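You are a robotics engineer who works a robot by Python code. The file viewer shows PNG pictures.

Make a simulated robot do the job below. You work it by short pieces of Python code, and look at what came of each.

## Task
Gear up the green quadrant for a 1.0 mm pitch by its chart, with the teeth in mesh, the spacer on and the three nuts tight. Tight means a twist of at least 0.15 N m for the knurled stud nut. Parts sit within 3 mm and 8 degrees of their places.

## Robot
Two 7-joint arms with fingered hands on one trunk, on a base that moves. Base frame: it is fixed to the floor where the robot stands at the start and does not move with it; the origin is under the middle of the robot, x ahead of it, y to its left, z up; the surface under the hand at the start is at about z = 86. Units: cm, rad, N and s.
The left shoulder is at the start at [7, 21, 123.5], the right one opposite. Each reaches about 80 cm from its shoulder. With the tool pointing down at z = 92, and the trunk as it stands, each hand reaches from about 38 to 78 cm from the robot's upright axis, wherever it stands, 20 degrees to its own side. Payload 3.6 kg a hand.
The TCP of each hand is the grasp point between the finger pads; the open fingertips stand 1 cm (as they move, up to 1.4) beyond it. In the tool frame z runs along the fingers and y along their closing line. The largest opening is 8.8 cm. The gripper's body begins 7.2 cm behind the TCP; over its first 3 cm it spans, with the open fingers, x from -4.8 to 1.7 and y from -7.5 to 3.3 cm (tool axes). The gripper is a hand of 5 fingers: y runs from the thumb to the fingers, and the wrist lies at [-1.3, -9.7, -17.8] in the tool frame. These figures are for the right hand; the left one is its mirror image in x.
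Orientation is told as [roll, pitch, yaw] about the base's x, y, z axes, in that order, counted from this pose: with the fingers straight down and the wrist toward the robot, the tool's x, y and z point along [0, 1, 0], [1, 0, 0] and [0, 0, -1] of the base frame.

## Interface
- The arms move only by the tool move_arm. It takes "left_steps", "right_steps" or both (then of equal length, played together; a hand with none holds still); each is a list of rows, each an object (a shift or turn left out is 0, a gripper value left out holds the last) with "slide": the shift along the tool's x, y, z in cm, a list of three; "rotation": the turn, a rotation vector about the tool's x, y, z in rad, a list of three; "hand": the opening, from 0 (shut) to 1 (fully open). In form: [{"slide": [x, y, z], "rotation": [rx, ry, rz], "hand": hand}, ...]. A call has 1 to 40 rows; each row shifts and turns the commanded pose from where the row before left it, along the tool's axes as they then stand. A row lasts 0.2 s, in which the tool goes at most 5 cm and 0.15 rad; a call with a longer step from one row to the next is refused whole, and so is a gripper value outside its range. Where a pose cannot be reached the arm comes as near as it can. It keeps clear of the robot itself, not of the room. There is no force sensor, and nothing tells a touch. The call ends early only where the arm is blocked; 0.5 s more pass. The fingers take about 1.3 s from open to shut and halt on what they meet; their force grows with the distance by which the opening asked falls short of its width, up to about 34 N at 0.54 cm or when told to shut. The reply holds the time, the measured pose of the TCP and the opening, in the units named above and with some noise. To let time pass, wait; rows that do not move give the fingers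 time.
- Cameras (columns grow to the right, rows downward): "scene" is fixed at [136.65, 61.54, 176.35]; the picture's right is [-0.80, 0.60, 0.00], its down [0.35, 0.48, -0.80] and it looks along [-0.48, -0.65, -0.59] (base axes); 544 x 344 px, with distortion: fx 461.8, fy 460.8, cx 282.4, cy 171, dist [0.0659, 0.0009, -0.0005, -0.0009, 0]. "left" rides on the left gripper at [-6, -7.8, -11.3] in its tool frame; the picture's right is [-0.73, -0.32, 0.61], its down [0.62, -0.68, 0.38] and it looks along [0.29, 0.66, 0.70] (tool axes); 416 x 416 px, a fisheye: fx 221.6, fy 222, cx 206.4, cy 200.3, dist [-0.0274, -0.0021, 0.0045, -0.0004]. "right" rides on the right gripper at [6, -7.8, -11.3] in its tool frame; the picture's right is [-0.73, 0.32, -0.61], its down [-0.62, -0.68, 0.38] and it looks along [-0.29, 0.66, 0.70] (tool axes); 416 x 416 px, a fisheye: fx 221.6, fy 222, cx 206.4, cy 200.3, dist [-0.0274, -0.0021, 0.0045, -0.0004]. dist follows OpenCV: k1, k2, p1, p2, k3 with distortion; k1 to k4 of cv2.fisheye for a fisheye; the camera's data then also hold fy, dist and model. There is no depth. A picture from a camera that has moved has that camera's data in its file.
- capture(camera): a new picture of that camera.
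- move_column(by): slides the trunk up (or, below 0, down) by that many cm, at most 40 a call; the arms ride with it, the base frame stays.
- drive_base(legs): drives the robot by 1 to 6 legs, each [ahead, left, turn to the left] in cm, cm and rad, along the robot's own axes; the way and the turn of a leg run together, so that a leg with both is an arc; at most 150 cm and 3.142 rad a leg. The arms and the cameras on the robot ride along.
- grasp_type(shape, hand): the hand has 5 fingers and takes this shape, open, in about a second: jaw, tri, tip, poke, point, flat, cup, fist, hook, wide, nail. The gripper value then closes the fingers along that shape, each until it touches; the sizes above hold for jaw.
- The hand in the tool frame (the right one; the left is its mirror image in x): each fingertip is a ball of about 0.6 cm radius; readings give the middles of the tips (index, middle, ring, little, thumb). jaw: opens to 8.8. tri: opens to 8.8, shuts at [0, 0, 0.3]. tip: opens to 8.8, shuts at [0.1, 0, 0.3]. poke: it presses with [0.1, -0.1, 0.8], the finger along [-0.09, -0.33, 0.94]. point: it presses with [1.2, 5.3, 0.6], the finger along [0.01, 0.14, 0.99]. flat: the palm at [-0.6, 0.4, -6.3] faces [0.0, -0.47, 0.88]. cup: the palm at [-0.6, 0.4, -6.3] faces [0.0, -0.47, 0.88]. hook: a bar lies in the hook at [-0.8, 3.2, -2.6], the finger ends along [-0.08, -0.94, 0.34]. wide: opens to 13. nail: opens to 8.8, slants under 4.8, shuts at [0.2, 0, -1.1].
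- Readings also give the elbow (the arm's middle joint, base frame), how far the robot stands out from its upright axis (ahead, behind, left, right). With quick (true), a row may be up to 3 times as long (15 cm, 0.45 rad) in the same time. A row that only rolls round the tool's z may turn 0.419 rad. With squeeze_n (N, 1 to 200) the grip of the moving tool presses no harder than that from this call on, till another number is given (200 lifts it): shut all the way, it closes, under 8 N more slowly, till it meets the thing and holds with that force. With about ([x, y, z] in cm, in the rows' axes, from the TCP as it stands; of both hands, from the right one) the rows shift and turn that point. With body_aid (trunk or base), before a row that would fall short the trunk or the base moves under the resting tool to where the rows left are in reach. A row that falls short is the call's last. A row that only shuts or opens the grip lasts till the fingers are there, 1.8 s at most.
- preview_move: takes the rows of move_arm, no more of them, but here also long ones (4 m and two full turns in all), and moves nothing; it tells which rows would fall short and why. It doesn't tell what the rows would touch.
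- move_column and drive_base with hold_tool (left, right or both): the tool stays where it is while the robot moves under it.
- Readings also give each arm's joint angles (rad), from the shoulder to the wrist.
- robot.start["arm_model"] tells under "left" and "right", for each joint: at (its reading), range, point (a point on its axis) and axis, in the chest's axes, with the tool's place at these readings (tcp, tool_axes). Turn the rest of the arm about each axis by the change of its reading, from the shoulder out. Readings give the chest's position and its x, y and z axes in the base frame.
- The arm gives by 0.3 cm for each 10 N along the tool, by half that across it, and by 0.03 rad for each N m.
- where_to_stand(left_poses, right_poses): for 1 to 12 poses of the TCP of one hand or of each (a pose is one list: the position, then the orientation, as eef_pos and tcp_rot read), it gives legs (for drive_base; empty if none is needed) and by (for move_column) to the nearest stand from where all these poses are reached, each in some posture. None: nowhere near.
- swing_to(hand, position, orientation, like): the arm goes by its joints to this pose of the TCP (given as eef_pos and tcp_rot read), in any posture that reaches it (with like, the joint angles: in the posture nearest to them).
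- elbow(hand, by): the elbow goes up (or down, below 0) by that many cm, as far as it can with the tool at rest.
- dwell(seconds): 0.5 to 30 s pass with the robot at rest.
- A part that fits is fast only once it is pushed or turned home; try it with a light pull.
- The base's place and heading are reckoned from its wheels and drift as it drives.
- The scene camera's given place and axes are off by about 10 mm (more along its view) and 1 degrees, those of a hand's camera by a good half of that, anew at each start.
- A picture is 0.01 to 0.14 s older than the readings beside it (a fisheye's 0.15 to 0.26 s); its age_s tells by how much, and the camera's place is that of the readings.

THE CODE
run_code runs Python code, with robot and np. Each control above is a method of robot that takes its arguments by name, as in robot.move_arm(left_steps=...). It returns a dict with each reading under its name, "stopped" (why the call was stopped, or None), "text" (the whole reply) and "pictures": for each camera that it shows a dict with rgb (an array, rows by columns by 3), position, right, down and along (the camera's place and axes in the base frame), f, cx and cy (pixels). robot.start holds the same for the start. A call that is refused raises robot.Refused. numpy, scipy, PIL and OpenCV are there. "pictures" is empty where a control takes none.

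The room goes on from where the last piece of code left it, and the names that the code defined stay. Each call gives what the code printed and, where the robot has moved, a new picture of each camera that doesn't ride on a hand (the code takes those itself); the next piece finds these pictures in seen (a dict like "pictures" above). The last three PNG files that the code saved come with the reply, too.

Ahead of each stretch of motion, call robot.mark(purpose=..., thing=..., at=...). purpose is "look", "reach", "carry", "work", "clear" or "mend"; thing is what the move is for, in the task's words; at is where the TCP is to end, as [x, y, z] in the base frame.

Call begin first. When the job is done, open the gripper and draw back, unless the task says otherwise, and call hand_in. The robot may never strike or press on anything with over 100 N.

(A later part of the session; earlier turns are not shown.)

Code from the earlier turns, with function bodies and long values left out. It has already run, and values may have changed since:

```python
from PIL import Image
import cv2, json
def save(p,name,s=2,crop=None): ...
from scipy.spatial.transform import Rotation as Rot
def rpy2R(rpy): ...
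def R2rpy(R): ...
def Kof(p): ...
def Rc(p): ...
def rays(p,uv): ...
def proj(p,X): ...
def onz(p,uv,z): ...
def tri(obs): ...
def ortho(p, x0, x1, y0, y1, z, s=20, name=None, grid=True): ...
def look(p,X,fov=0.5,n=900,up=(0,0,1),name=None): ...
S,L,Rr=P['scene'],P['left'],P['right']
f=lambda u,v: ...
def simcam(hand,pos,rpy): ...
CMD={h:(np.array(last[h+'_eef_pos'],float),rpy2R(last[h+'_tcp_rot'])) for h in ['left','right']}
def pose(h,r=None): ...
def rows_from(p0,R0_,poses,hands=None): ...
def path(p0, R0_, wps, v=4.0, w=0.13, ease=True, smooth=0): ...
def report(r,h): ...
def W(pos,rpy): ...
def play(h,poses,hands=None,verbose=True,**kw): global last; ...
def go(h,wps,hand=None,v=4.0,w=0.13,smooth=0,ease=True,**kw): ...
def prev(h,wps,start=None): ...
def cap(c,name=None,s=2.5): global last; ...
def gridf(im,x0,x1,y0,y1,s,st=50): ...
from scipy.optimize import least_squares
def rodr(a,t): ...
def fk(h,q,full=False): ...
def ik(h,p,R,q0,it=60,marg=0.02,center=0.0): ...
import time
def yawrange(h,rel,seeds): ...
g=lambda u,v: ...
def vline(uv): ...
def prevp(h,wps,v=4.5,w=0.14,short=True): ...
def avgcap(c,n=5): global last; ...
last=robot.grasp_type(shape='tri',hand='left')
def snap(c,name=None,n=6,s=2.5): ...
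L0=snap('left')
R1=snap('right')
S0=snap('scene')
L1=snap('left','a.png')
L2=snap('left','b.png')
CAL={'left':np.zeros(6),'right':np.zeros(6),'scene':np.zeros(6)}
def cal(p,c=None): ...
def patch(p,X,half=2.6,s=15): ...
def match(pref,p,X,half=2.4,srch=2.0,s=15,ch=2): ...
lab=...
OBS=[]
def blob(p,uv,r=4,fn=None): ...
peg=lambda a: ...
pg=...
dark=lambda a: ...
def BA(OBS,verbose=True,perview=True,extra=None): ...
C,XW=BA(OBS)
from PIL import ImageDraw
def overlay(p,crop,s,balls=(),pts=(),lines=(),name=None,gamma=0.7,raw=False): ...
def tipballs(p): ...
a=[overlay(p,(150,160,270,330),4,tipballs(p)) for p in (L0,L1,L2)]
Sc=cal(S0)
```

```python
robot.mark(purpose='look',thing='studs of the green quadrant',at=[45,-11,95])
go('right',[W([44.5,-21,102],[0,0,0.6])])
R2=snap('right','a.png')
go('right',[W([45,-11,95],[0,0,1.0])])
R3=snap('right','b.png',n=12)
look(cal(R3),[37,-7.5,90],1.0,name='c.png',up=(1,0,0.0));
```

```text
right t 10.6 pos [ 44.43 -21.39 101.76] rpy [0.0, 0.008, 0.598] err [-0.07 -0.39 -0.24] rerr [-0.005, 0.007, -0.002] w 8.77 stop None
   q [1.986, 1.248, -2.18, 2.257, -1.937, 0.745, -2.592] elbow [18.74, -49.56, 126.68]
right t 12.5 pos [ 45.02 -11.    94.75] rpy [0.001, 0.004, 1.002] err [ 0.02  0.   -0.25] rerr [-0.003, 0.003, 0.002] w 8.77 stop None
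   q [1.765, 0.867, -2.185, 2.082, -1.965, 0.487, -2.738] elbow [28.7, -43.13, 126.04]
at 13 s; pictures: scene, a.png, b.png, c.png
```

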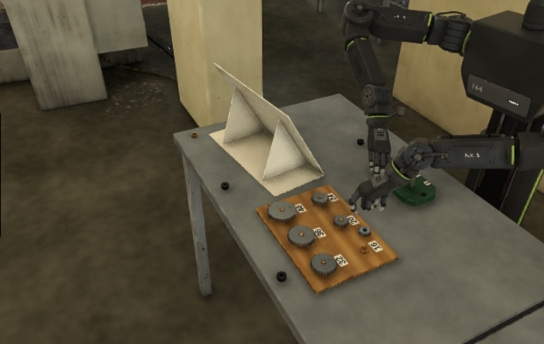

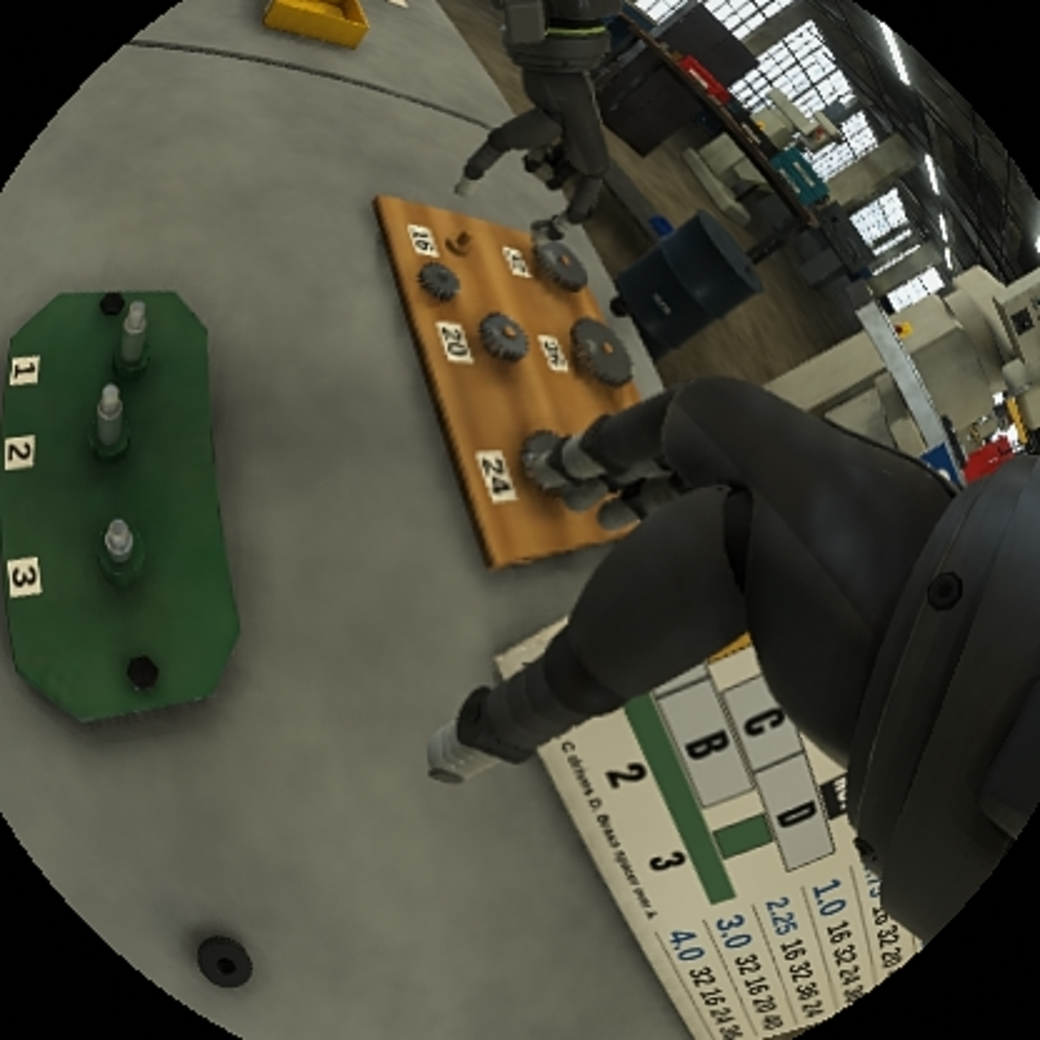

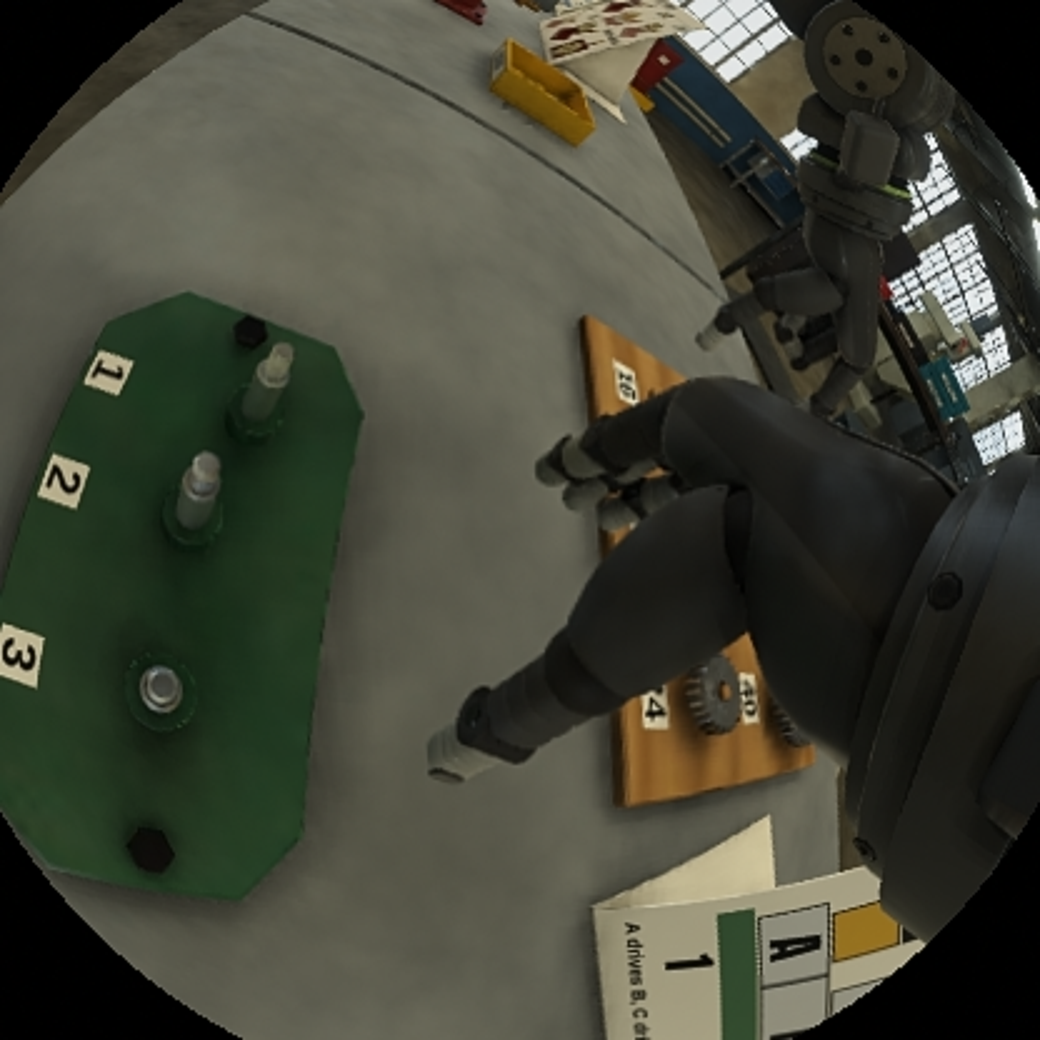

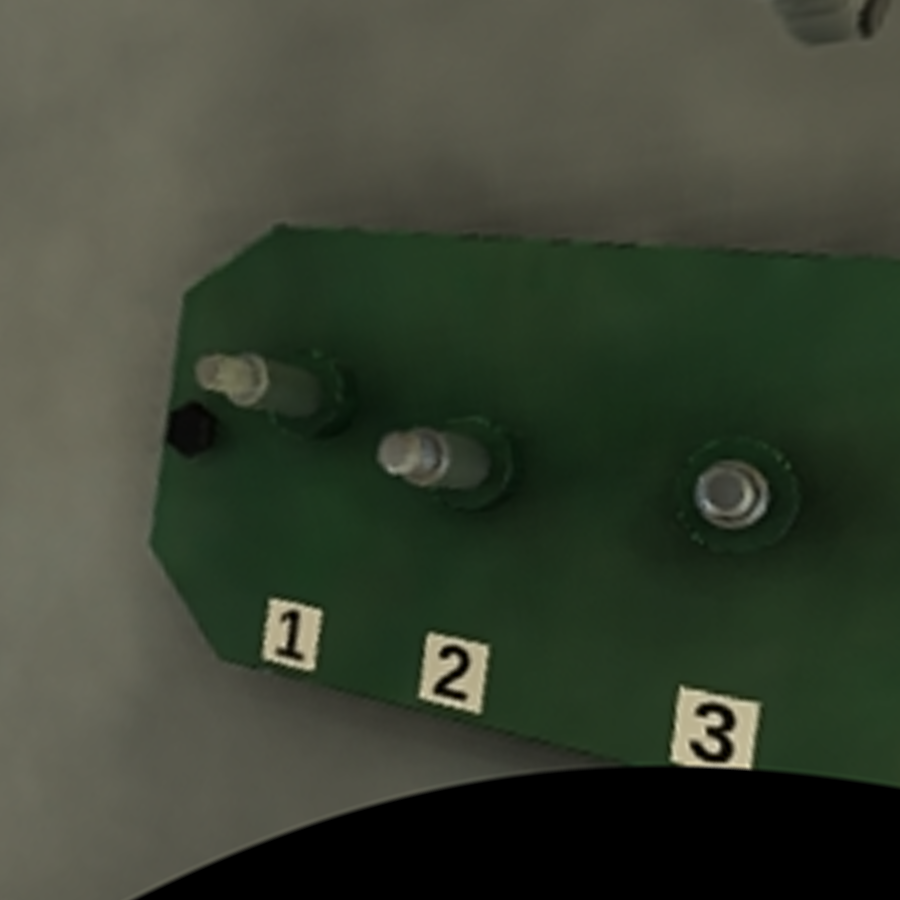

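```python
def gam(a,g=0.6): return (255*(a/255.)**g).astype(np.uint8)
a=[gam(look(cal(R3),X,0.26,n=480,up=(1,0,0))) for X in ([38.6,-2.7,90],[36.6,-7.2,90],[35.9,-13,90])]
b=[gam(look(cal(R2),X,0.22,n=480,up=(0,0,1))) for X in ([38.6,-2.7,90],[36.6,-7.2,90],[35.9,-13,90])]
Image.fromarray(np.vstack([np.hstack(a),np.hstack(b)])).save('a.png')
L2b=snap('left',n=20)
a=[gam(look(cal(p),[63.2,1.9,87.6],fo,n=480,up=(0,0,1))) for p,fo in ((L2b,0.25),(L1,0.17),(R2,0.14))]
b=[gam(look(cal(L2b),X,0.3,n=480,up=(0,0,1))) for X in ([66.1,-4.15,88],[64.6,-15.1,88])]+[gam(look(cal(R2),[31.4,-32.4,86],0.16,n=480,up=(1,0,0)))]
Image.fromarray(np.vstack([np.hstack(a),np.hstack(b)])).save('b.png')
```

```text
at 13 s; pictures: a.png, b.png
```

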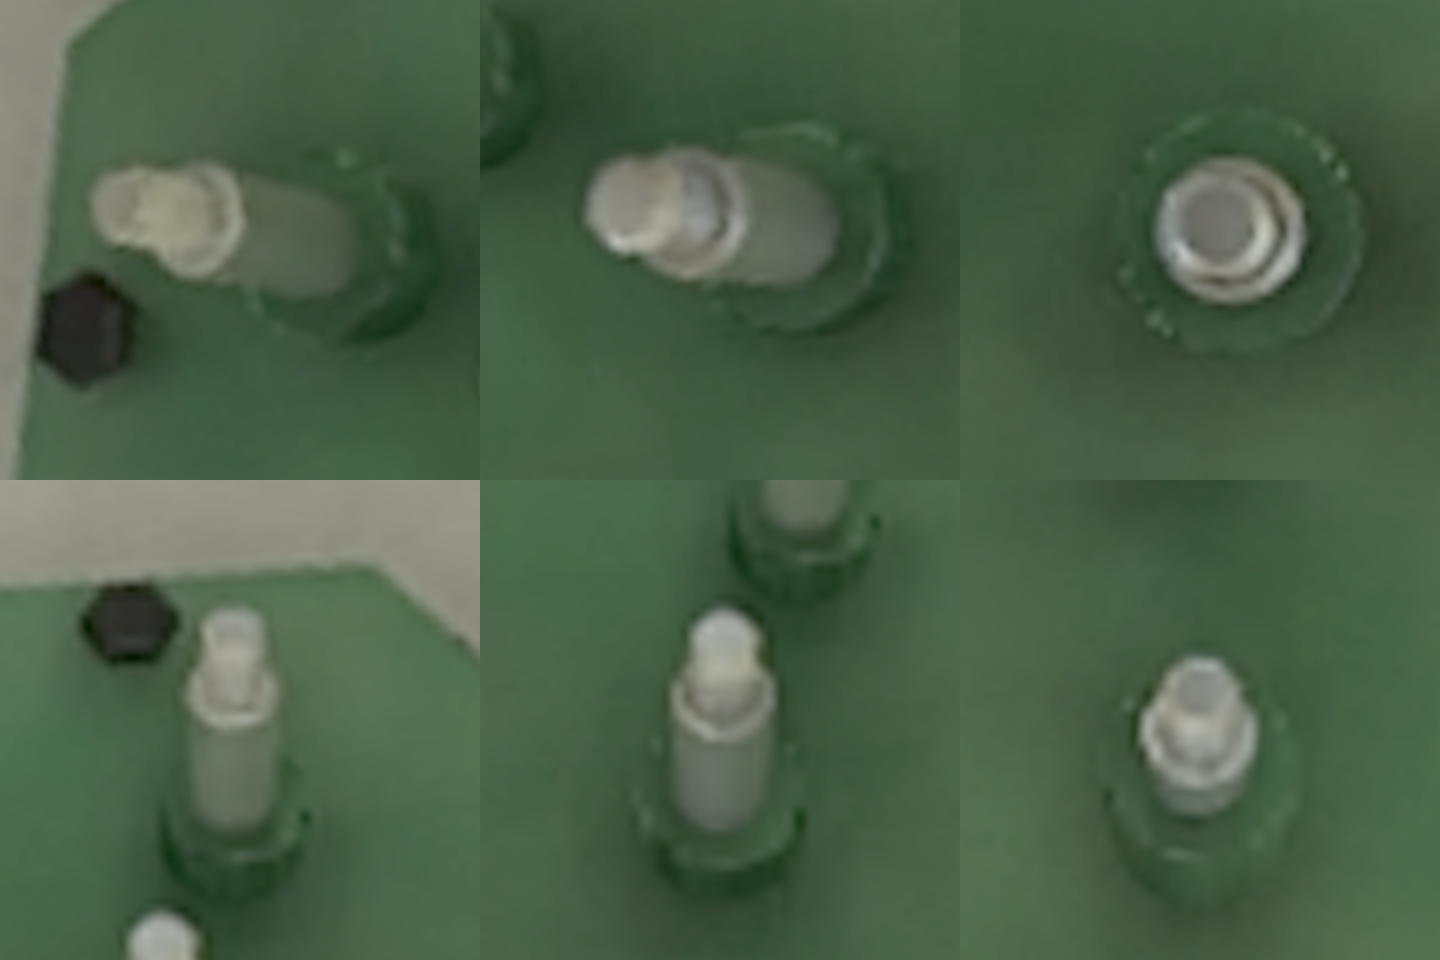

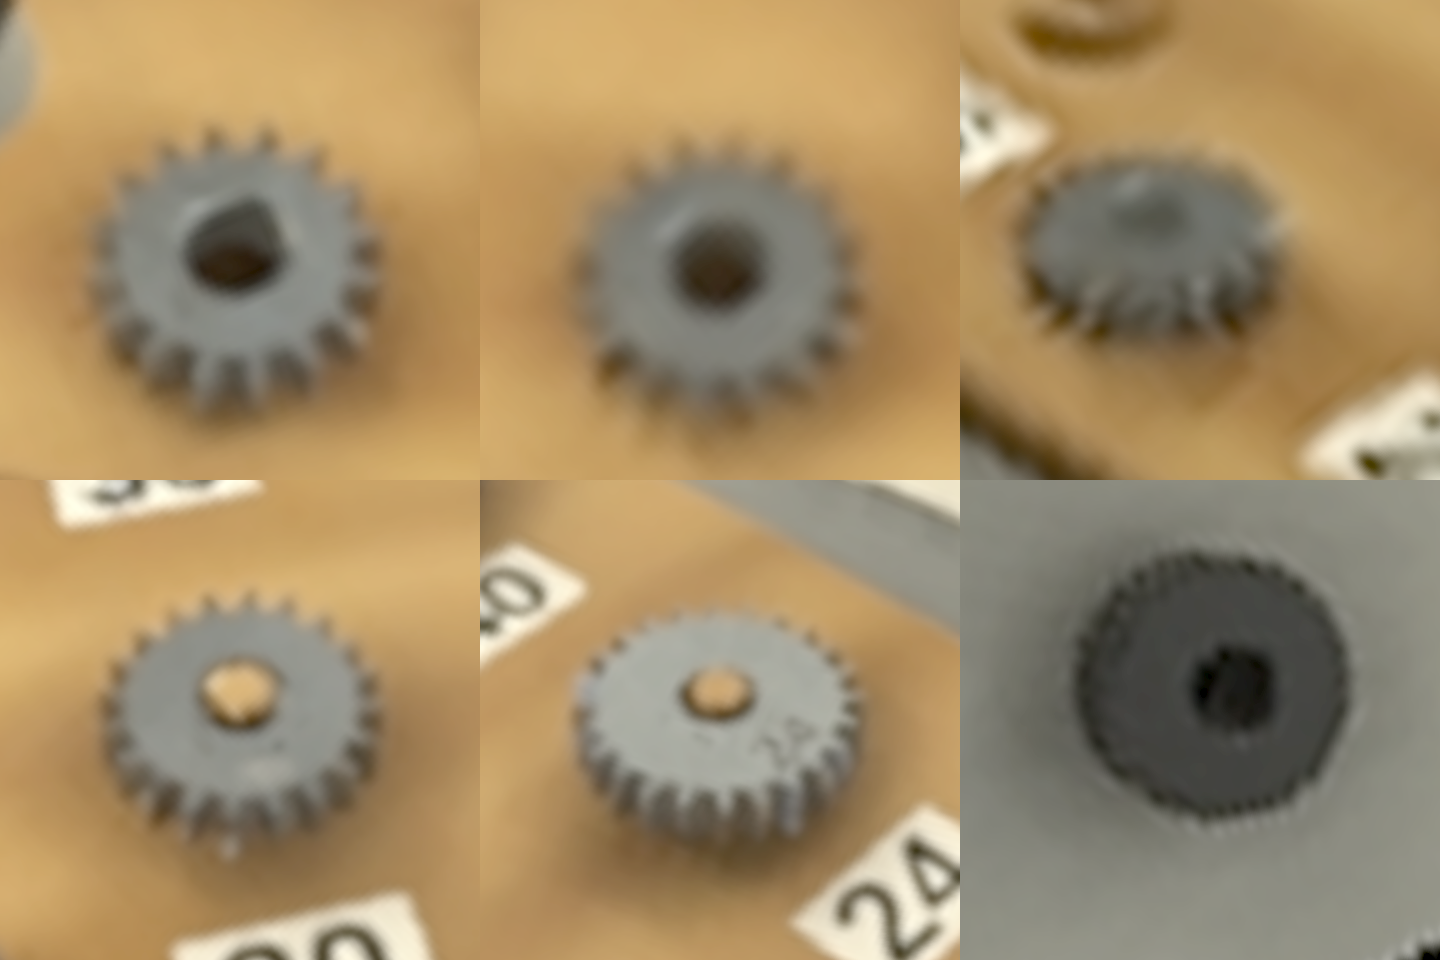

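```python
# more label matches
for k,vv in {'l16':[R2],'l20':[R2],'l24':[R2],'l36':[R2],'l32':[R2]}.items():
    for p in vv:
        uv,sc=match(cal(L1),cal(p),XW[k],srch=1.5); 
        X0=onz(cal(L1),[[o[2] for o in OBS if o[0]==k and o[1] is L1][0]],XW[k][2])[0]
        uv,sc=match(cal(L1),cal(p),X0,half=2.0,srch=1.5); print(k,uv,sc)
        if sc>0.85: OBS.append((k,p,uv))
OBS.append(('p20',R2,blob(R2,f(510,331),4,peg))); OBS.append(('p36',R2,blob(R2,f(608,348),3,peg))); OBS.append(('p24',R3,blob(R3,f(727,691),4,peg)))
OBS.append(('nN',R2,blob(R2,f(224,961),14,dark)))
gdark=lambda a:-a[...,1]
for k,o in {'bL':[(R2,f(111,304),6),(R3,f(250,333),8),(L0,f(1002,825),6),(S0,f(1059,486),4)],'bR':[(R2,f(142,672),9),(R3,f(151,850),11),(Rr,f(20,658),6),(S0,f(955,401),4)]}.items():
    for p,uv,r in o: OBS.append((k,p,blob(p,uv,r,gdark)))
for k,uv in {'q1':f(108,373),'q2':f(63,481)}.items():
    X=onz(cal(R3),[uv],87.3)[0]; OBS.append((k,R3,np.array(uv))); u2,sc=match(cal(R3),cal(R2),X,half=1.3,srch=1.0,s=25,ch=0); print(k,X,u2,sc); OBS.append((k,R2,u2))
C,XW=BA(OBS); CAL.update(C)
```

```text
l16 [168.63  95.64] 0.9280161
l20 [181.29 136.36] 0.9392899
l24 [198.1  189.88] 0.9578229
l36 [220.98 140.88] 0.9110105
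l32 [206.1  104.31] 0.90263027
q1 [32.38 -1.79 87.3 ] [  9.45 148.  ] 0.97079694
q2 [31.7  -6.49 87.3 ] [  7.22 180.61] 0.95622385
left [ 0.04  0.07 -0.56] [-3.4  4.8  2.6] sd [0.28 0.23 0.34] [4.3 3.8 3.3]
right [-0.24 -0.01 -0.63] [-12.8   2.    6. ] sd [0.27 0.2  0.32] [4.  2.7 3.3]
scene [0.45 1.21 1.31] [  0.3   7.9 -21.2] sd [0.61 0.6  0.58] [4.1 4.2 4.8]
left 3 13 rms 0.12 [-0.01 -0.01  0.02] [ 0.8 -1.2  2.3]
left 0 14 rms 0.08 [ 0.01 -0.   -0.01] [1.2 2.1 0. ]
right -1 14 rms 0.1 [-0.01 -0.01  0.01] [ 1.6 -1.2 -0.8]
scene 2 15 rms 0.18 [0. 0. 0.] [ 0.   0.  -0.1]
left 4 9 rms 0.13 [ 0.    0.01 -0.01] [-2.4 -0.5 -2.3]
right 1 11 rms 0.12 [ 0.02  0.01 -0.01] [ 1.  -0.6 -1.5]
right 5 12 rms 0.11 [0.01 0.01 0.02] [-4.7  2.9  5.2]
right 6 5 rms 0.06 [-0.01 -0.   -0.01] [-0.  -0.3 -0.4]
bL [37.65  1.03 88.09] [0.13 0.12 0.46]
bR [ 34.83 -18.33  87.95] [0.08 0.08 0.47]
l16 [63.84  7.36 86.98] [0.19 0.19 0.45]
l20 [61.89 -3.5  86.99] [0.16 0.18 0.45]
l24 [ 59.93 -14.33  86.98] [0.13 0.17 0.45]
l32 [74.69  5.81 86.94] [0.21 0.24 0.45]
l36 [72.69 -5.05 86.97] [0.18 0.22 0.45]
l40 [ 70.82 -15.96  86.97] [0.17 0.21 0.46]
nFL [90.1   1.32 86.66] [0.24 0.31 0.46]
nFR [ 83.09 -37.53  86.44] [0.23 0.31 0.47]
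nN [ 31.33 -31.94  86.76] [0.1  0.09 0.49]
p20 [65.87 -4.03 89.04] [0.17 0.19 0.45]
p24 [ 64.38 -14.94  88.9 ] [0.14 0.18 0.45]
p32 [79.92  5.11 88.87] [0.22 0.26 0.45]
p36 [78.35 -5.83 88.88] [0.2  0.24 0.45]
p40 [ 76.79 -16.72  88.88] [0.18 0.24 0.46]
q1 [32.08 -1.93 87.55] [0.13 0.37 0.7 ]
q2 [31.39 -6.59 87.59] [0.11 0.17 0.56]
at 13 s; pictures: none, as the robot has not moved
```

```python
h4=lambda u,v,s=4,o=(150,160):np.array([o[0]+(u+.5)/s-.5,o[1]+(v+.5)/s-.5])
TIPOBS=[(L2,0,h4(1166-960,168)),(L2,1,h4(1117-960,216)),(L2,4,h4(1264-960,481)),
        (R1,0,h4(351,133,5)),(R1,1,h4(411,188,5)),(R1,4,h4(143,714,5))]
def extra(C,X):
    return np.concatenate([(proj(cal(p,C[p['name']]),p['tcp']+p['R']@p['tips'][i])[0]-uv)/1.5 for p,i,uv in TIPOBS])
def BA(OBS,verbose=True,extra=None,show=None):
    keys=sorted({o[0] for o in OBS}); X0=[]
    for k in keys: X0.append(tri([(cal(p),uv) for kk,p,uv in OBS if kk==k])[0])
    vs=list({id(o[1]):o[1] for o in OBS}.values())
    grp={id(v):([keys.index(o[0]) for o in OBS if o[1] is v],np.array([o[2] for o in OBS if o[1] is v])) for v in vs}
    names=['left','right','scene']
    def un(x): return {n:x[6*i:6*i+6] for i,n in enumerate(names)},x[18:18+6*len(vs)].reshape(-1,6),x[18+6*len(vs):].reshape(-1,3)
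    def res(x):
        C,D,X=un(x); r=[]
        for v,d in zip(vs,D):
            idx,uv=grp[id(v)]; r.append(((proj(cal(v,C[v['name']]+d),X[idx])-uv)/0.2).ravel())
        for n in names:
            sg=np.array([.4]*3+[.008]*3)*(1.9 if n=='scene' else 1); r.append(C[n]/sg)
        r.append((D/np.array([.03]*3+[.0025]*3)).ravel())
        if extra: r.append(extra(C,dict(zip(keys,X))))
        return np.concatenate(r)
    x0=np.r_[np.concatenate([CAL[n] for n in names]),np.zeros(6*len(vs)),np.ravel(X0)]
    s=least_squares(res,x0,loss='soft_l1',f_scale=2,x_scale='jac'); C,D,X=un(s.x)
    cov=np.linalg.inv(s.jac.T@s.jac); sd=np.sqrt(np.diag(cov))
    for v,d in zip(vs,D): v['d']=d
    if verbose:
        for i,n in enumerate(names): print(n,C[n][:3],(C[n][3:]*1000).round(1),'sd',sd[6*i:6*i+3],(sd[6*i+3:6*i+6]*1000).round(1))
        for v,d in zip(vs,D):
            idx,uv=grp[id(v)]; e=proj(cal(v,C[v['name']]+d),X[idx])-uv; print(v['name'],v['id'],len(idx),'rms',np.sqrt((e**2).mean()).round(2),d[:3],(d[3:]*1000).round(1))
        for k,x,s_ in zip(keys,X,sd[18+6*len(vs):].reshape(-1,3)):
            if show is None or k in show: print(k,x,s_)
    return C,dict(zip(keys,X))
C,XW=BA(OBS,extra=extra); CAL.update(C)
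print(extra(C,XW)*1.5)
def cald(p): return cal(p,CAL[p['name']]+p.get('d',0))
from scipy.spatial import ConvexHull
TH=np.linspace(0,2*np.pi,36,endpoint=False)
def ring(c,r,z,th=TH): return np.c_[c[0]+r*np.cos(th),c[1]+r*np.sin(th),np.full(len(th),z)]
def sdhull(uv,px):
    eq=ConvexHull(uv).equations; return (px@eq[:,:2].T+eq[:,2]).max(1)
def stud_parts(c,g,zb):
    r1,r2,zs,zt=g
    return [np.vstack([ring(c,r1,zb),ring(c,r1,zs-0.12),ring(c,r1-0.12,zs)]),np.vstack([ring(c,r2,zs),ring(c,r2,zt-0.12),ring(c,r2-0.12,zt)])]
from scipy.special import erf
def greyness(rgb):
    a=rgb.astype(float); return (a[...,0]+a[...,2])/2-0.75*a[...,1]
def stud_pix(q,c,g,zb,m=3):
    uv=proj(q,np.vstack(stud_parts(c,g,zb))); lo=np.floor(uv.min(0)-m).astype(int); hi=np.ceil(uv.max(0)+m).astype(int)
    U,V=np.meshgrid(np.arange(max(lo[0],0),min(hi[0],415)+1),np.arange(max(lo[1],0),min(hi[1],415)+1)); px=np.c_[U.ravel(),V.ravel()]
    sd=np.min([sdhull(proj(q,pt),px) for pt in stud_parts(c,g,zb)],0); return px[np.abs(sd)<m]
def stud_res(q,c,g,zb,px,val):
    sd=np.min([sdhull(proj(q,pt),px) for pt in stud_parts(c,g,zb)],0)
    return 0.5*(1-erf(sd/1.1))-val
def sat(rgb):
    a=rgb.astype(float)+2; s=1-(a[...,0]+a[...,2])/2/a[...,1]; return np.clip((0.40-s)/0.30,0,1)
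ST=np.array([[38.3,-2.5],[36.3,-7.0],[35.6,-12.8]]); G=np.array([0.6,0.4,90.9,92.0,88.2,89.6])
for it in range(3):
    data=[]
    for p in (R2,R3):
        q=cald(p); sv=sat(p['rgb'])
        for i in range(3):
            px=stud_pix(q,ST[i],G[:4],G[4] if i<2 else G[5],4 if it==0 else 2.5); data.append((q,i,px,sv[px[:,1],px[:,0]]))
    s=least_squares(lambda x:np.concatenate([stud_res(q,x[2*i:2*i+2],x[6:10],x[10] if i<2 else x[11],px,v) for q,i,px,v in data]),np.r_[ST.ravel(),G],loss='soft_l1',f_scale=0.2,diff_step=1e-4)
    ST=s.x[:6].reshape(3,2); G=s.x[6:]
print(ST,G,np.linalg.norm(ST[0]-ST[1]),np.linalg.norm(ST[1]-ST[2]))
def studlines(ST=ST,G=G): 
    o=[]
    for i,c in enumerate(ST):
        o+=[ring(c,G[0],G[4] if i<2 else G[5]),ring(c,G[0],G[2]-.12),ring(c,G[1]-.12,G[3])]
    return o
a=[overlay(cald(R2),(20,110,75,245),7,lines=studlines(),raw=True),overlay(cald(R3),(40,125,130,314),5,lines=studlines(),raw=True)]
Image.fromarray(np.hstack(a)).save('a.png')
```

```text
left [ 0.12 -0.02 -0.5 ] [-4.4  3.4  2.1] sd [0.07 0.08 0.14] [3.1 3.1 2.4]
right [-0.14 -0.05 -0.55] [-13.4   2.    5.3] sd [0.07 0.08 0.12] [3.  2.2 2.3]
scene [0.37 0.92 1.42] [ -2.2   7.7 -21.9] sd [0.38 0.45 0.39] [4.1 3.6 3.9]
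left 3 13 rms 0.1 [-0.01 -0.02  0.03] [ 1.3 -2.   3.2]
left 0 14 rms 0.09 [ 0.    0.01 -0.01] [1.9 2.7 0.2]
right -1 14 rms 0.09 [-0.02 -0.02  0.01] [ 2.4 -2.1 -0.9]
scene 2 15 rms 0.18 [0. 0. 0.] [-0.1  0.2 -0.5]
left 4 9 rms 0.09 [-0.01  0.01 -0.02] [-3.3 -2.1 -2.9]
right 1 11 rms 0.09 [ 0.02  0.   -0.02] [ 2.5 -1.4 -1.8]
right 5 12 rms 0.11 [-0.    0.01  0.01] [-5.4  2.6  6. ]
right 6 5 rms 0.05 [-0.02  0.01 -0.01] [-2.1 -1.1 -0.5]
bL [37.76  0.97 88.13] [0.09 0.08 0.16]
bR [ 34.92 -18.35  87.89] [0.08 0.07 0.18]
l16 [63.91  7.3  87.  ] [0.13 0.09 0.16]
l20 [61.96 -3.55 87.  ] [0.11 0.07 0.16]
l24 [ 60.02 -14.36  86.97] [0.11 0.07 0.15]
l32 [74.74  5.76 86.96] [0.14 0.1  0.16]
l36 [72.76 -5.08 86.97] [0.14 0.09 0.16]
l40 [ 70.91 -15.99  86.96] [0.13 0.09 0.16]
nFL [90.14  1.29 86.69] [0.18 0.13 0.17]
nFR [ 83.2  -37.49  86.43] [0.18 0.16 0.19]
nN [ 31.4  -32.03  86.61] [0.09 0.08 0.21]
p20 [65.93 -4.08 89.04] [0.12 0.08 0.15]
p24 [ 64.47 -14.96  88.9 ] [0.12 0.08 0.15]
p32 [79.97  5.07 88.9 ] [0.16 0.11 0.16]
p36 [78.42 -5.86 88.89] [0.15 0.1  0.16]
p40 [ 76.88 -16.73  88.88] [0.14 0.1  0.16]
q1 [32.19 -1.93 87.54] [0.1  0.31 0.47]
q2 [31.49 -6.58 87.55] [0.09 0.14 0.31]
[ 0.92  0.1   1.33  0.29  0.79  0.75  1.17  0.36  1.    0.26  2.12 -1.06]
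[[ 38.46  -2.92]
 [ 36.53  -7.4 ]
 [ 35.67 -13.37]] [ 0.59  0.43 91.39 92.46 89.03 90.08] 4.87791069240154 6.032713141427662
at 13 s; pictures: a.png
```

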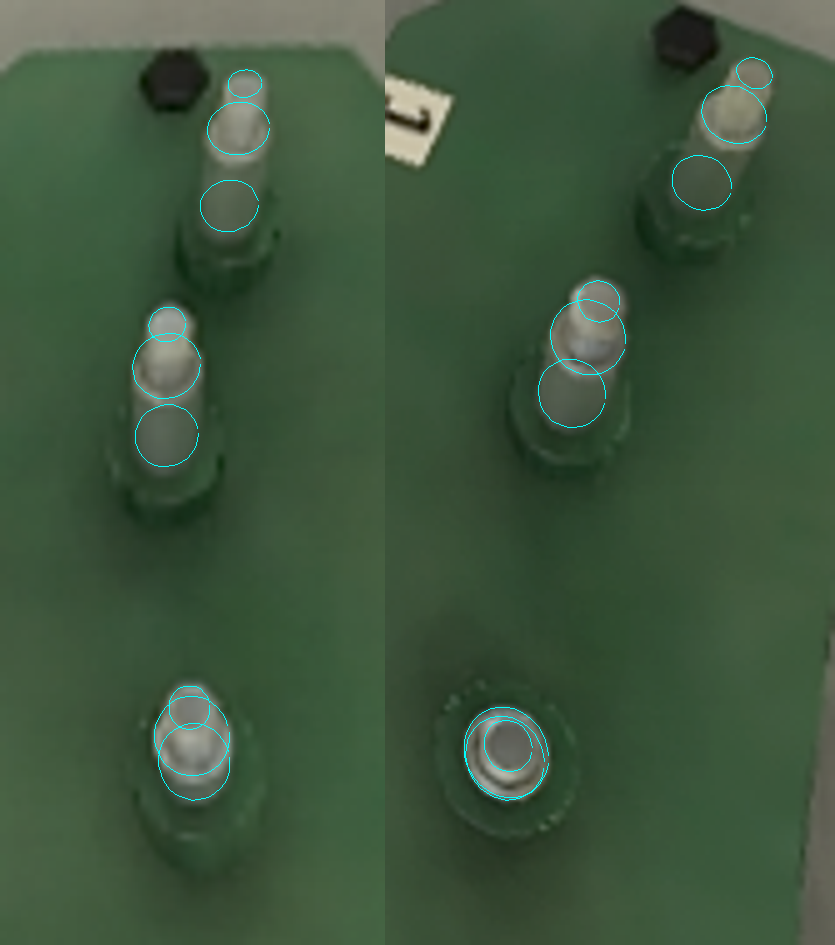

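```python
from scipy.ndimage import gaussian_filter
M_=0.2
def gear_sdf(x,y,N,ph,bore=0.66):
    r=np.hypot(x,y); rp=N*M_/2; pit=2*np.pi/N
    a=np.abs((np.arctan2(y,x)-ph+pit/2)%pit-pit/2)*r
    hw=0.145-(r-rp)*0.36
    tooth=np.maximum((a-hw)*0.94,r-(rp+M_))
    d=np.minimum(tooth,r-(rp-1.25*M_))
    return np.maximum(d,bore-r),r
class GearView:
    def __init__(s,q,c,N,th=1.2,mask=None,blur=0.9,marg=0.45,inner=0.0):
        s.q=q;s.N=N;s.blur=blur; ro=N*M_/2+M_+marg
        pts=np.vstack([ring(c,ro,c[2]),ring(c,ro,c[2]-th)]); uv=proj(q,pts)
        lo=np.maximum(np.floor(uv.min(0)-2).astype(int),0); hi=np.minimum(np.ceil(uv.max(0)+2).astype(int),415); s.lo,s.hi=lo,hi
        U,V=np.meshgrid(np.arange(lo[0],hi[0]+1),np.arange(lo[1],hi[1]+1)); px=np.c_[U.ravel(),V.ravel()]
        s.sh=U.shape; s.ok=(sdhull(uv,px)<0).reshape(U.shape)
        s.ok&=q['rgb'][V,U].sum(-1)>8
        if mask is not None: s.ok&=~mask[V,U]
        if inner: s.ok&=(sdhull(proj(q,ring(c,inner,c[2])),px)>0).reshape(U.shape)
        U2,V2=np.meshgrid(np.arange(2*U.shape[1])/2+lo[0]-.25,np.arange(2*U.shape[0])/2+lo[1]-.25)
        s.d=rays(q,np.c_[U2.ravel(),V2.ravel()]); s.sh2=U2.shape
        s.im=np.sqrt(q['rgb'][V,U].astype(float)/255)*255
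        un=(U-U.mean())/U.std(); vn=(V-V.mean())/V.std(); s.poly=np.stack([np.ones(U.shape),un,vn,un*un,un*vn,vn*vn],-1)
        s.eps=np.linalg.norm(np.array(c)-q['position'])/222*0.25
    def layers(s,c,ph,th,tilt=(0,0)):
        Rg=Rot.from_rotvec([tilt[0],tilt[1],0]).as_matrix()
        o=(s.q['position']-np.array(c))@Rg; d=s.d@Rg; T=np.ones(len(d)); rp=s.N*M_/2
        sd=np.zeros(len(d)); sd2=np.zeros(len(d)); ins=np.zeros(len(d))
        for k,z in enumerate(np.linspace(0,-th,8)):
            t=(z-o[2])/d[:,2]; f_,r=gear_sdf(o[0]+t*d[:,0],o[1]+t*d[:,1],s.N,ph)
            oc=1/(1+np.exp(np.clip(f_/s.eps*2,-30,30)))
            if k==0: top=oc; prev_=oc; hole=(r<0.9)
            else:
                add=np.clip(oc-prev_,0,1); prev_=np.maximum(prev_,oc); sd+=add*~hole; sd2+=add*~hole*np.clip((r-rp)/0.2,-1,1); ins+=add*hole
        bg=(1-prev_)*~hole; hb=(1-prev_)*hole
        out=[]
        for a in (top,bg,sd,sd2,ins,hb):
            a=a.reshape(s.sh[0],2,s.sh[1],2).mean((1,3)); out.append(gaussian_filter(a,s.blur))
        return out
    def res(s,c,ph,th,tilt=(0,0),img=False):
        top,bg,sd,sd2,ins,hb=s.layers(c,ph,th,tilt)
        A=np.concatenate([top[...,None]*s.poly[...,:3],bg[...,None]*s.poly,sd[...,None]*s.poly[...,:3],sd2[...,None],ins[...,None],hb[...,None]],-1)
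        Ao=A[s.ok]; y=s.im[s.ok]; w=np.linalg.solve(Ao.T@Ao+1e-3*np.eye(Ao.shape[1]),Ao.T@y)
        if img: return np.hstack([s.im,np.clip(A@w,0,255)*s.ok[...,None]]).astype(np.uint8)
        return (Ao@w-y).ravel()/6
def gear_outline(c,N,ph,tilt=(0,0),dz=0):
    rp=N*M_/2; o=[]
    for k in range(N+1):
        a=ph+k*2*np.pi/N
        for r,hw in ((rp-.25,-.235),(rp+.2,-.073),(rp+.2,.073),(rp-.25,.235)): o.append([r*np.cos(a+hw/r),r*np.sin(a+hw/r),dz])
    return np.array(o)@Rot.from_rotvec([tilt[0],tilt[1],0]).as_matrix().T+np.array(c)
def fit_gear(qs,c0,N,th=1.2,fixz=False,fit_th=False,tilt=False,masks=None,ph0=None,inner=0,name=None,rounds=2,t0=(0,0)):
    c=np.array(c0,float); tl=np.array(t0,float); ph=ph0
    for rd in range(rounds):
        gv=[GearView(q,c,N,th,None if masks is None else masks[i],inner=inner) for i,q in enumerate(qs)]
        if ph is None:
            phs=np.arange(8)*2*np.pi/N/8; ph=phs[np.argmin([sum((g.res(c,p_,th,tl)**2).sum() for g in gv) for p_ in phs])]
        free=[0,1,3]+([] if fixz else [2])+([4] if fit_th else [])+([5,6] if tilt else [])
        base=np.r_[c,ph,th,tl]
        def rs(y):
            x=base.copy(); x[free]+=y
            return np.concatenate([g.res(x[:3],x[3],x[4],x[5:]) for g in gv])
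        def jac(y):
            r0=rs(y); return np.array([(rs(y+2e-3*e)-r0)/2e-3 for e in np.eye(len(y))]).T
        s=least_squares(rs,np.zeros(len(free)),jac=jac,loss='soft_l1',max_nfev=15,xtol=1e-3,ftol=1e-4)
        base[free]+=s.x; c,ph,th,tl=base[:3],base[3],base[4],base[5:]
    if name:
        ims=[]
        for g,q in zip(gv,qs):
            a=g.res(c,ph,th,tl,img=True); sc=min(700/a.shape[1]*2/len(qs),12); 
            crop=(g.lo[0],g.lo[1],g.hi[0]+1,g.hi[1]+1); sc=min(8,480/(crop[3]-crop[1]))
            o=overlay(q,crop,sc,lines=[gear_outline(c,N,ph,tl),np.array(c)+ring([0,0],0.66,0)],raw=True,gamma=0.5)
            m=cv2.resize(a[:,a.shape[1]//2:],(o.shape[1],o.shape[0]),interpolation=cv2.INTER_CUBIC)
            z=np.vstack([o,m]); ims.append(np.pad(z,((0,962-z.shape[0]),(0,4),(0,0))))
        Image.fromarray(np.hstack(ims)).save(name)
    return dict(c=c,ph=ph%(2*np.pi/N),th=th,tilt=tl,rms=np.sqrt((s.fun**2).mean())*6)
L2b['d']=L2['d']
t=time.time()
g16=fit_gear([cald(L2b),cald(L1),cald(R2)],[63.1,1.8,88.1],16,fit_th=True,name='a.png'); print(g16,time.time()-t)
print(fit_gear([cald(L2b)],g16['c'],16,th=g16['th'],ph0=g16['ph']))
g24=fit_gear([cald(L2b),cald(L1),cald(L0)],[64.47,-14.96,88.7],24,fit_th=True,inner=0.9,name='b.png'); print(g24)
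```

```text
{'c': array([62.93,  2.02, 87.97]), 'ph': np.float64(0.24118322553876737), 'th': np.float64(1.2233549115453721), 'tilt': array([0., 0.]), 'rms': np.float64(7.4104452896776625)} 4.994359254837036
{'c': array([63.5 ,  2.06, 86.79]), 'ph': np.float64(0.24095208951937985), 'th': np.float64(1.2233549115453721), 'tilt': array([0., 0.]), 'rms': np.float64(6.995413174533668)}
{'c': array([ 64.47, -14.92,  88.79]), 'ph': np.float64(0.10361358723133346), 'th': np.float64(2.2145122501448977), 'tilt': array([0., 0.]), 'rms': np.float64(7.735543291385749)}
at 13 s; pictures: a.png, b.png
```

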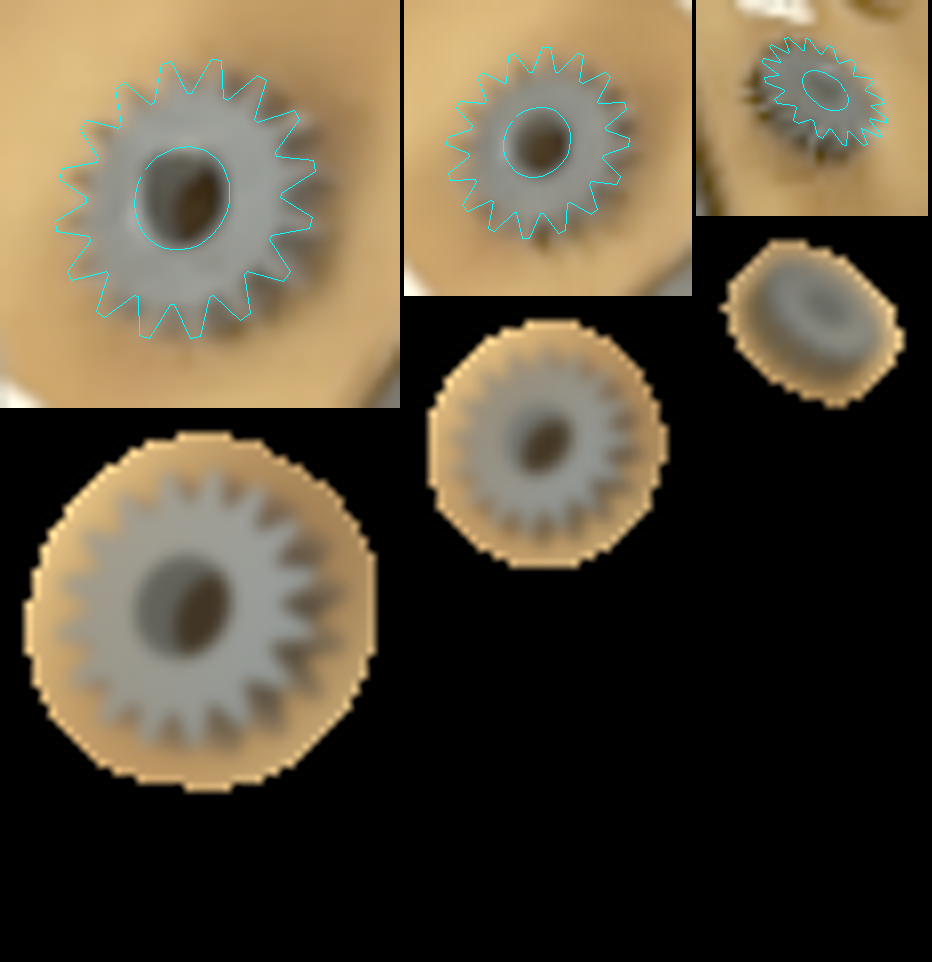

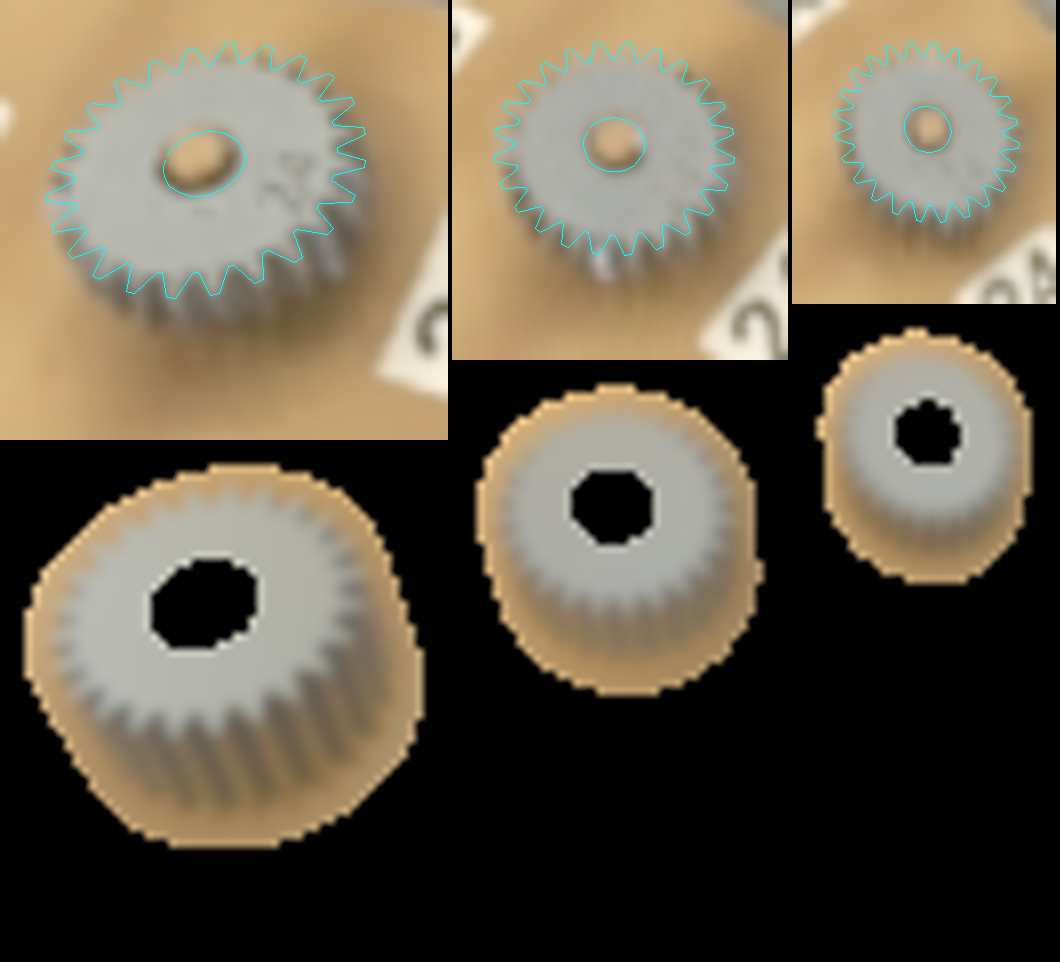

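```python
SH=dict(dt=0.0,dr=0.0,hw=0.145,bore=0.62,ch=0.04)
def gear_sdf(x,y,N,ph):
    r=np.hypot(x,y); rp=N*M_/2; pit=2*np.pi/N
    a=np.abs((np.arctan2(y,x)-ph+pit/2)%pit-pit/2)*r
    hw=SH['hw']-(r-rp)*0.30
    tooth=np.maximum((a-hw)*0.95,r-(rp+M_+SH['dt']))
    d=np.minimum(tooth,r-(rp-1.25*M_+SH['dr']))
    return np.maximum(d,SH['bore']-r),r
gv=[GearView(cald(p),g16['c'],16,1.2,blur=0.8 if p['name']=='left' else 0.5) for p in (L2b,L1,L0,R2)]
g20=fit_gear([cald(L2b),cald(L1),cald(R2)],[65.93,-4.08,88.7],20,inner=0.9)
gv2=[GearView(cald(p),g20['c'],20,1.2,inner=0.9,blur=0.8 if p['name']=='left' else 0.5) for p in (L2b,L1,L0,R2)]
def rs(x):
    SH.update(dt=x[8],dr=x[9],hw=x[10],bore=x[11])
    return np.concatenate([g.res(x[:3],x[3],x[12]) for g in gv]+[g.res(x[4:7],x[7],x[12]) for g in gv2])
def numjac(fn,h=2e-3):
    def J(y):
        r0=fn(y); return np.array([(fn(y+h*e)-r0)/h for e in np.eye(len(y))]).T
    return J
s=least_squares(rs,np.r_[g16['c'],g16['ph'],g20['c'],g20['ph'],0,0,0.145,0.62,1.2],jac=numjac(rs),loss='soft_l1',max_nfev=20)
rs(s.x); print(s.x.round(3).tolist(),SH)
print(fit_gear([cald(L2b)],s.x[:3],16,th=s.x[12],ph0=s.x[3],name='a.png'))
```

```text
[62.795, 2.006, 88.16, 0.238, 65.947, -4.069, 88.844, 0.181, -0.016, 0.002, 0.073, 0.569, 1.182] {'dt': np.float64(-0.015968559200264302), 'dr': np.float64(0.0022267349746939186), 'hw': np.float64(0.07255493587400398), 'bore': np.float64(0.5687939790229272), 'ch': 0.04}
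{'c': array([62.66,  1.99, 88.47]), 'ph': np.float64(0.2383018585055997), 'th': np.float64(1.1822871441709415), 'tilt': array([0., 0.]), 'rms': np.float64(6.389751846886146)}
at 13 s; pictures: a.png
```

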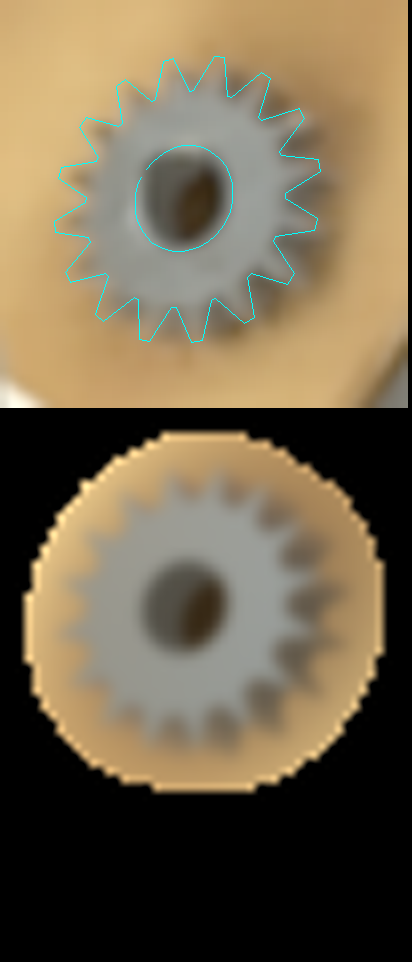

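```python
for p in (L2,L2b): print(p['tcp'],R2rpy(p['R']).round(4).tolist(),p['position'],p['along'].round(4).tolist(),p['tips'][[0,1,4]].tolist())
print(CMD['left'][0],R2rpy(CMD['left'][1]))
print(np.abs(L2['rgb'].astype(float)-L2b['rgb']).mean())
uv,sc=match(L2,dict(L2,rgb=L2b['rgb']),XW['l20']); print(uv-proj(L2,XW['l20'])[0],sc)
print(last['text'])
```

```text
[63.01  2.02 96.23] [0.0, 0.002, -0.552] [ 53.32   1.12 107.71] [0.7102, -0.0981, -0.6971] [[-0.7, 3.33, 0.34], [0.7, 3.17, 0.34], [0.02, -3.33, 0.26]]
[63.05  2.05 96.25] [-0.002, 0.002, -0.552] [ 53.36   1.16 107.74] [0.7097, -0.0987, -0.6975] [[-0.7, 3.33, 0.34], [0.7, 3.17, 0.34], [0.02, -3.33, 0.26]]
[63.2  1.9 96. ] [ 0.    0.   -0.55]
5.811814287475345
[-0.16 -0.31] 0.982226
clock: 12.5
left_eef_pos: [63.05, 2.05, 96.25]
left_tcp_rot: [-0.002, 0.002, -0.552]
left_gripper_width: 5.3
left_shape: tri
left_fingertips: [[-0.7, 3.33, 0.34], [0.7, 3.17, 0.34], [2.1, -0.64, -4.61], [3.02, -0.7, -5.21], [0.02, -3.33, 0.26]]
left_joint angles: [1.511, 0.377, -1.787, 1.328, 1.218, -0.752, 0.593]
left_elbow: [36.5, 29.54, 121.3]
right_eef_pos: [45.02, -11.0, 94.75]
right_tcp_rot: [0.001, 0.004, 1.002]
right_gripper_width: 8.77
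right_shape: jaw
right_fingertips: [[0.52, 4.94, 0.2], [-0.97, 5.01, 0.28], [-2.27, 5.01, -0.08], [-3.62, 4.76, -1.6], [0.02, -4.99, 0.13]]
right_joint angles: [1.765, 0.867, -2.185, 2.082, -1.965, 0.487, -2.738]
right_elbow: [28.7, -43.13, 126.04]
right joints allow a turn about the tool's z of: [5.934, 0.0]
trunk travel left (down, up): [-77.1, 16.9]
robot x, y, heading: [-0.29, 0.2, -0.001]
stands out: [68.9, 26.7, 36.9, 50.3]
chest position: [0.47, -0.06, 123.66]
chest axes: [[1.0, 0.0001, -0.0034], [0.0, 1.0, 0.0005], [0.0034, -0.0005, 1.0]]
at 13 s; pictures: none, as the robot has not moved
```

```python
def sync(h):
    # take the measured pose as the reference for the next relative rows
    CMD[h]=pose(h)
def play2(pl,pr,hl=None,hr=None,**kw):
    global last
    n=max(len(pl),len(pr)); pl=pl+[pl[-1]]*(n-len(pl)); pr=pr+[pr[-1]]*(n-len(pr))
    r=robot.move_arm(left_steps=rows_from(*CMD['left'],pl,None if hl is None else [hl]*n),right_steps=rows_from(*CMD['right'],pr,None if hr is None else [hr]*n),**kw); last=r
    CMD['left']=pl[-1];CMD['right']=pr[-1]
    if r['stopped']: print('STOPPED',r['text'])
    report(r,'left');report(r,'right'); return r
def ok(h,poses):
    r=robot.preview_move(**{h+'_steps':rows_from(*CMD[h],poses[:40])}); t=r['text'].split('\n')[0]
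    if 'every row is in reach' not in t: print(h,t); return False
    return True
sync('left');sync('right')
pl=path(*CMD['left'],[W([62.8,2.0,89.6],[0,0,-0.55])],v=2.5); pr=path(*CMD['right'],[W([46,-21.5,93.5],[0,0,0.9])])
if ok('left',pl) and ok('right',pr):
    robot.mark(purpose='reach',thing='gear 16 (A)',at=[62.8,2.0,88.05])
    play2(pl,pr)
    L3=snap('left','a.png'); R4=snap('right','b.png')
    print(fit_gear([cal(L3)],[62.8,2.0,88.17],16,fixz=True,ph0=0.238,name='c.png'))
```

```text
right right hand would fall short: row 4 (row 4: joint 3, 7 at its end (1 is at the shoulder); short by 1.0 cm and 0.0 rad; another posture of the arm reaches the last pose; with body_aid the robot looks for a place from which the rows are in reach)
at 13 s; pictures: scene
```

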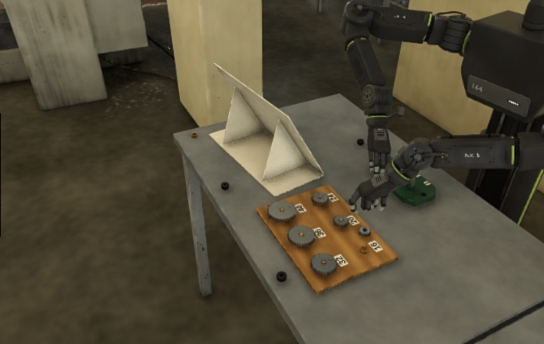

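```python
pr=path(*CMD['right'],[W([46,-20.5,94],[0,0,0.78])])
p=simcam('right',[46,-20.5,94],[0,0,0.78]); print(p['position'],(proj(p,[[38.5,-2.9,96],[38.5,-2.9,89],[35.7,-13.4,90]])*2.5).round().tolist())
if ok('left',pl) and ok('right',pr):
    robot.mark(purpose='reach',thing='gear 16 (A)',at=[62.8,2.0,88.05])
    play2(pl,pr)
    L3=snap('left','a.png'); R4=snap('right','b.png')
    print(fit_gear([cal(L3)],[62.8,2.0,88.17],16,fixz=True,ph0=0.238,name='c.png'))
```

```text
[ 36.24 -21.72 105.3 ] [[236.0, 88.0], [185.0, 229.0], [96.0, 439.0]]
left t 13.9 pos [62.58  1.85 89.27] rpy [0.001, -0.001, -0.553] err [-0.22 -0.15 -0.33] rerr [0.0, -0.001, -0.003] w 5.3 stop None
   q [1.374, 0.337, -1.805, 1.237, 1.101, -0.651, 0.621] elbow [36.37, 28.44, 117.02]
right t 13.9 pos [ 45.94 -20.76  94.25] rpy [0.001, -0.004, 0.778] err [-0.06 -0.26  0.25] rerr [0.004, -0.002, -0.002] w 8.77 stop None
   q [1.787, 1.134, -2.234, 2.079, -1.95, 0.485, -2.806] elbow [22.35, -47.73, 125.33]
{'c': array([62.5 ,  2.03, 88.17]), 'ph': np.float64(0.22960269185335633), 'th': np.float64(1.2), 'tilt': array([0., 0.]), 'rms': np.float64(11.780633030648232)}
at 14 s; pictures: scene, a.png, b.png, c.png
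```

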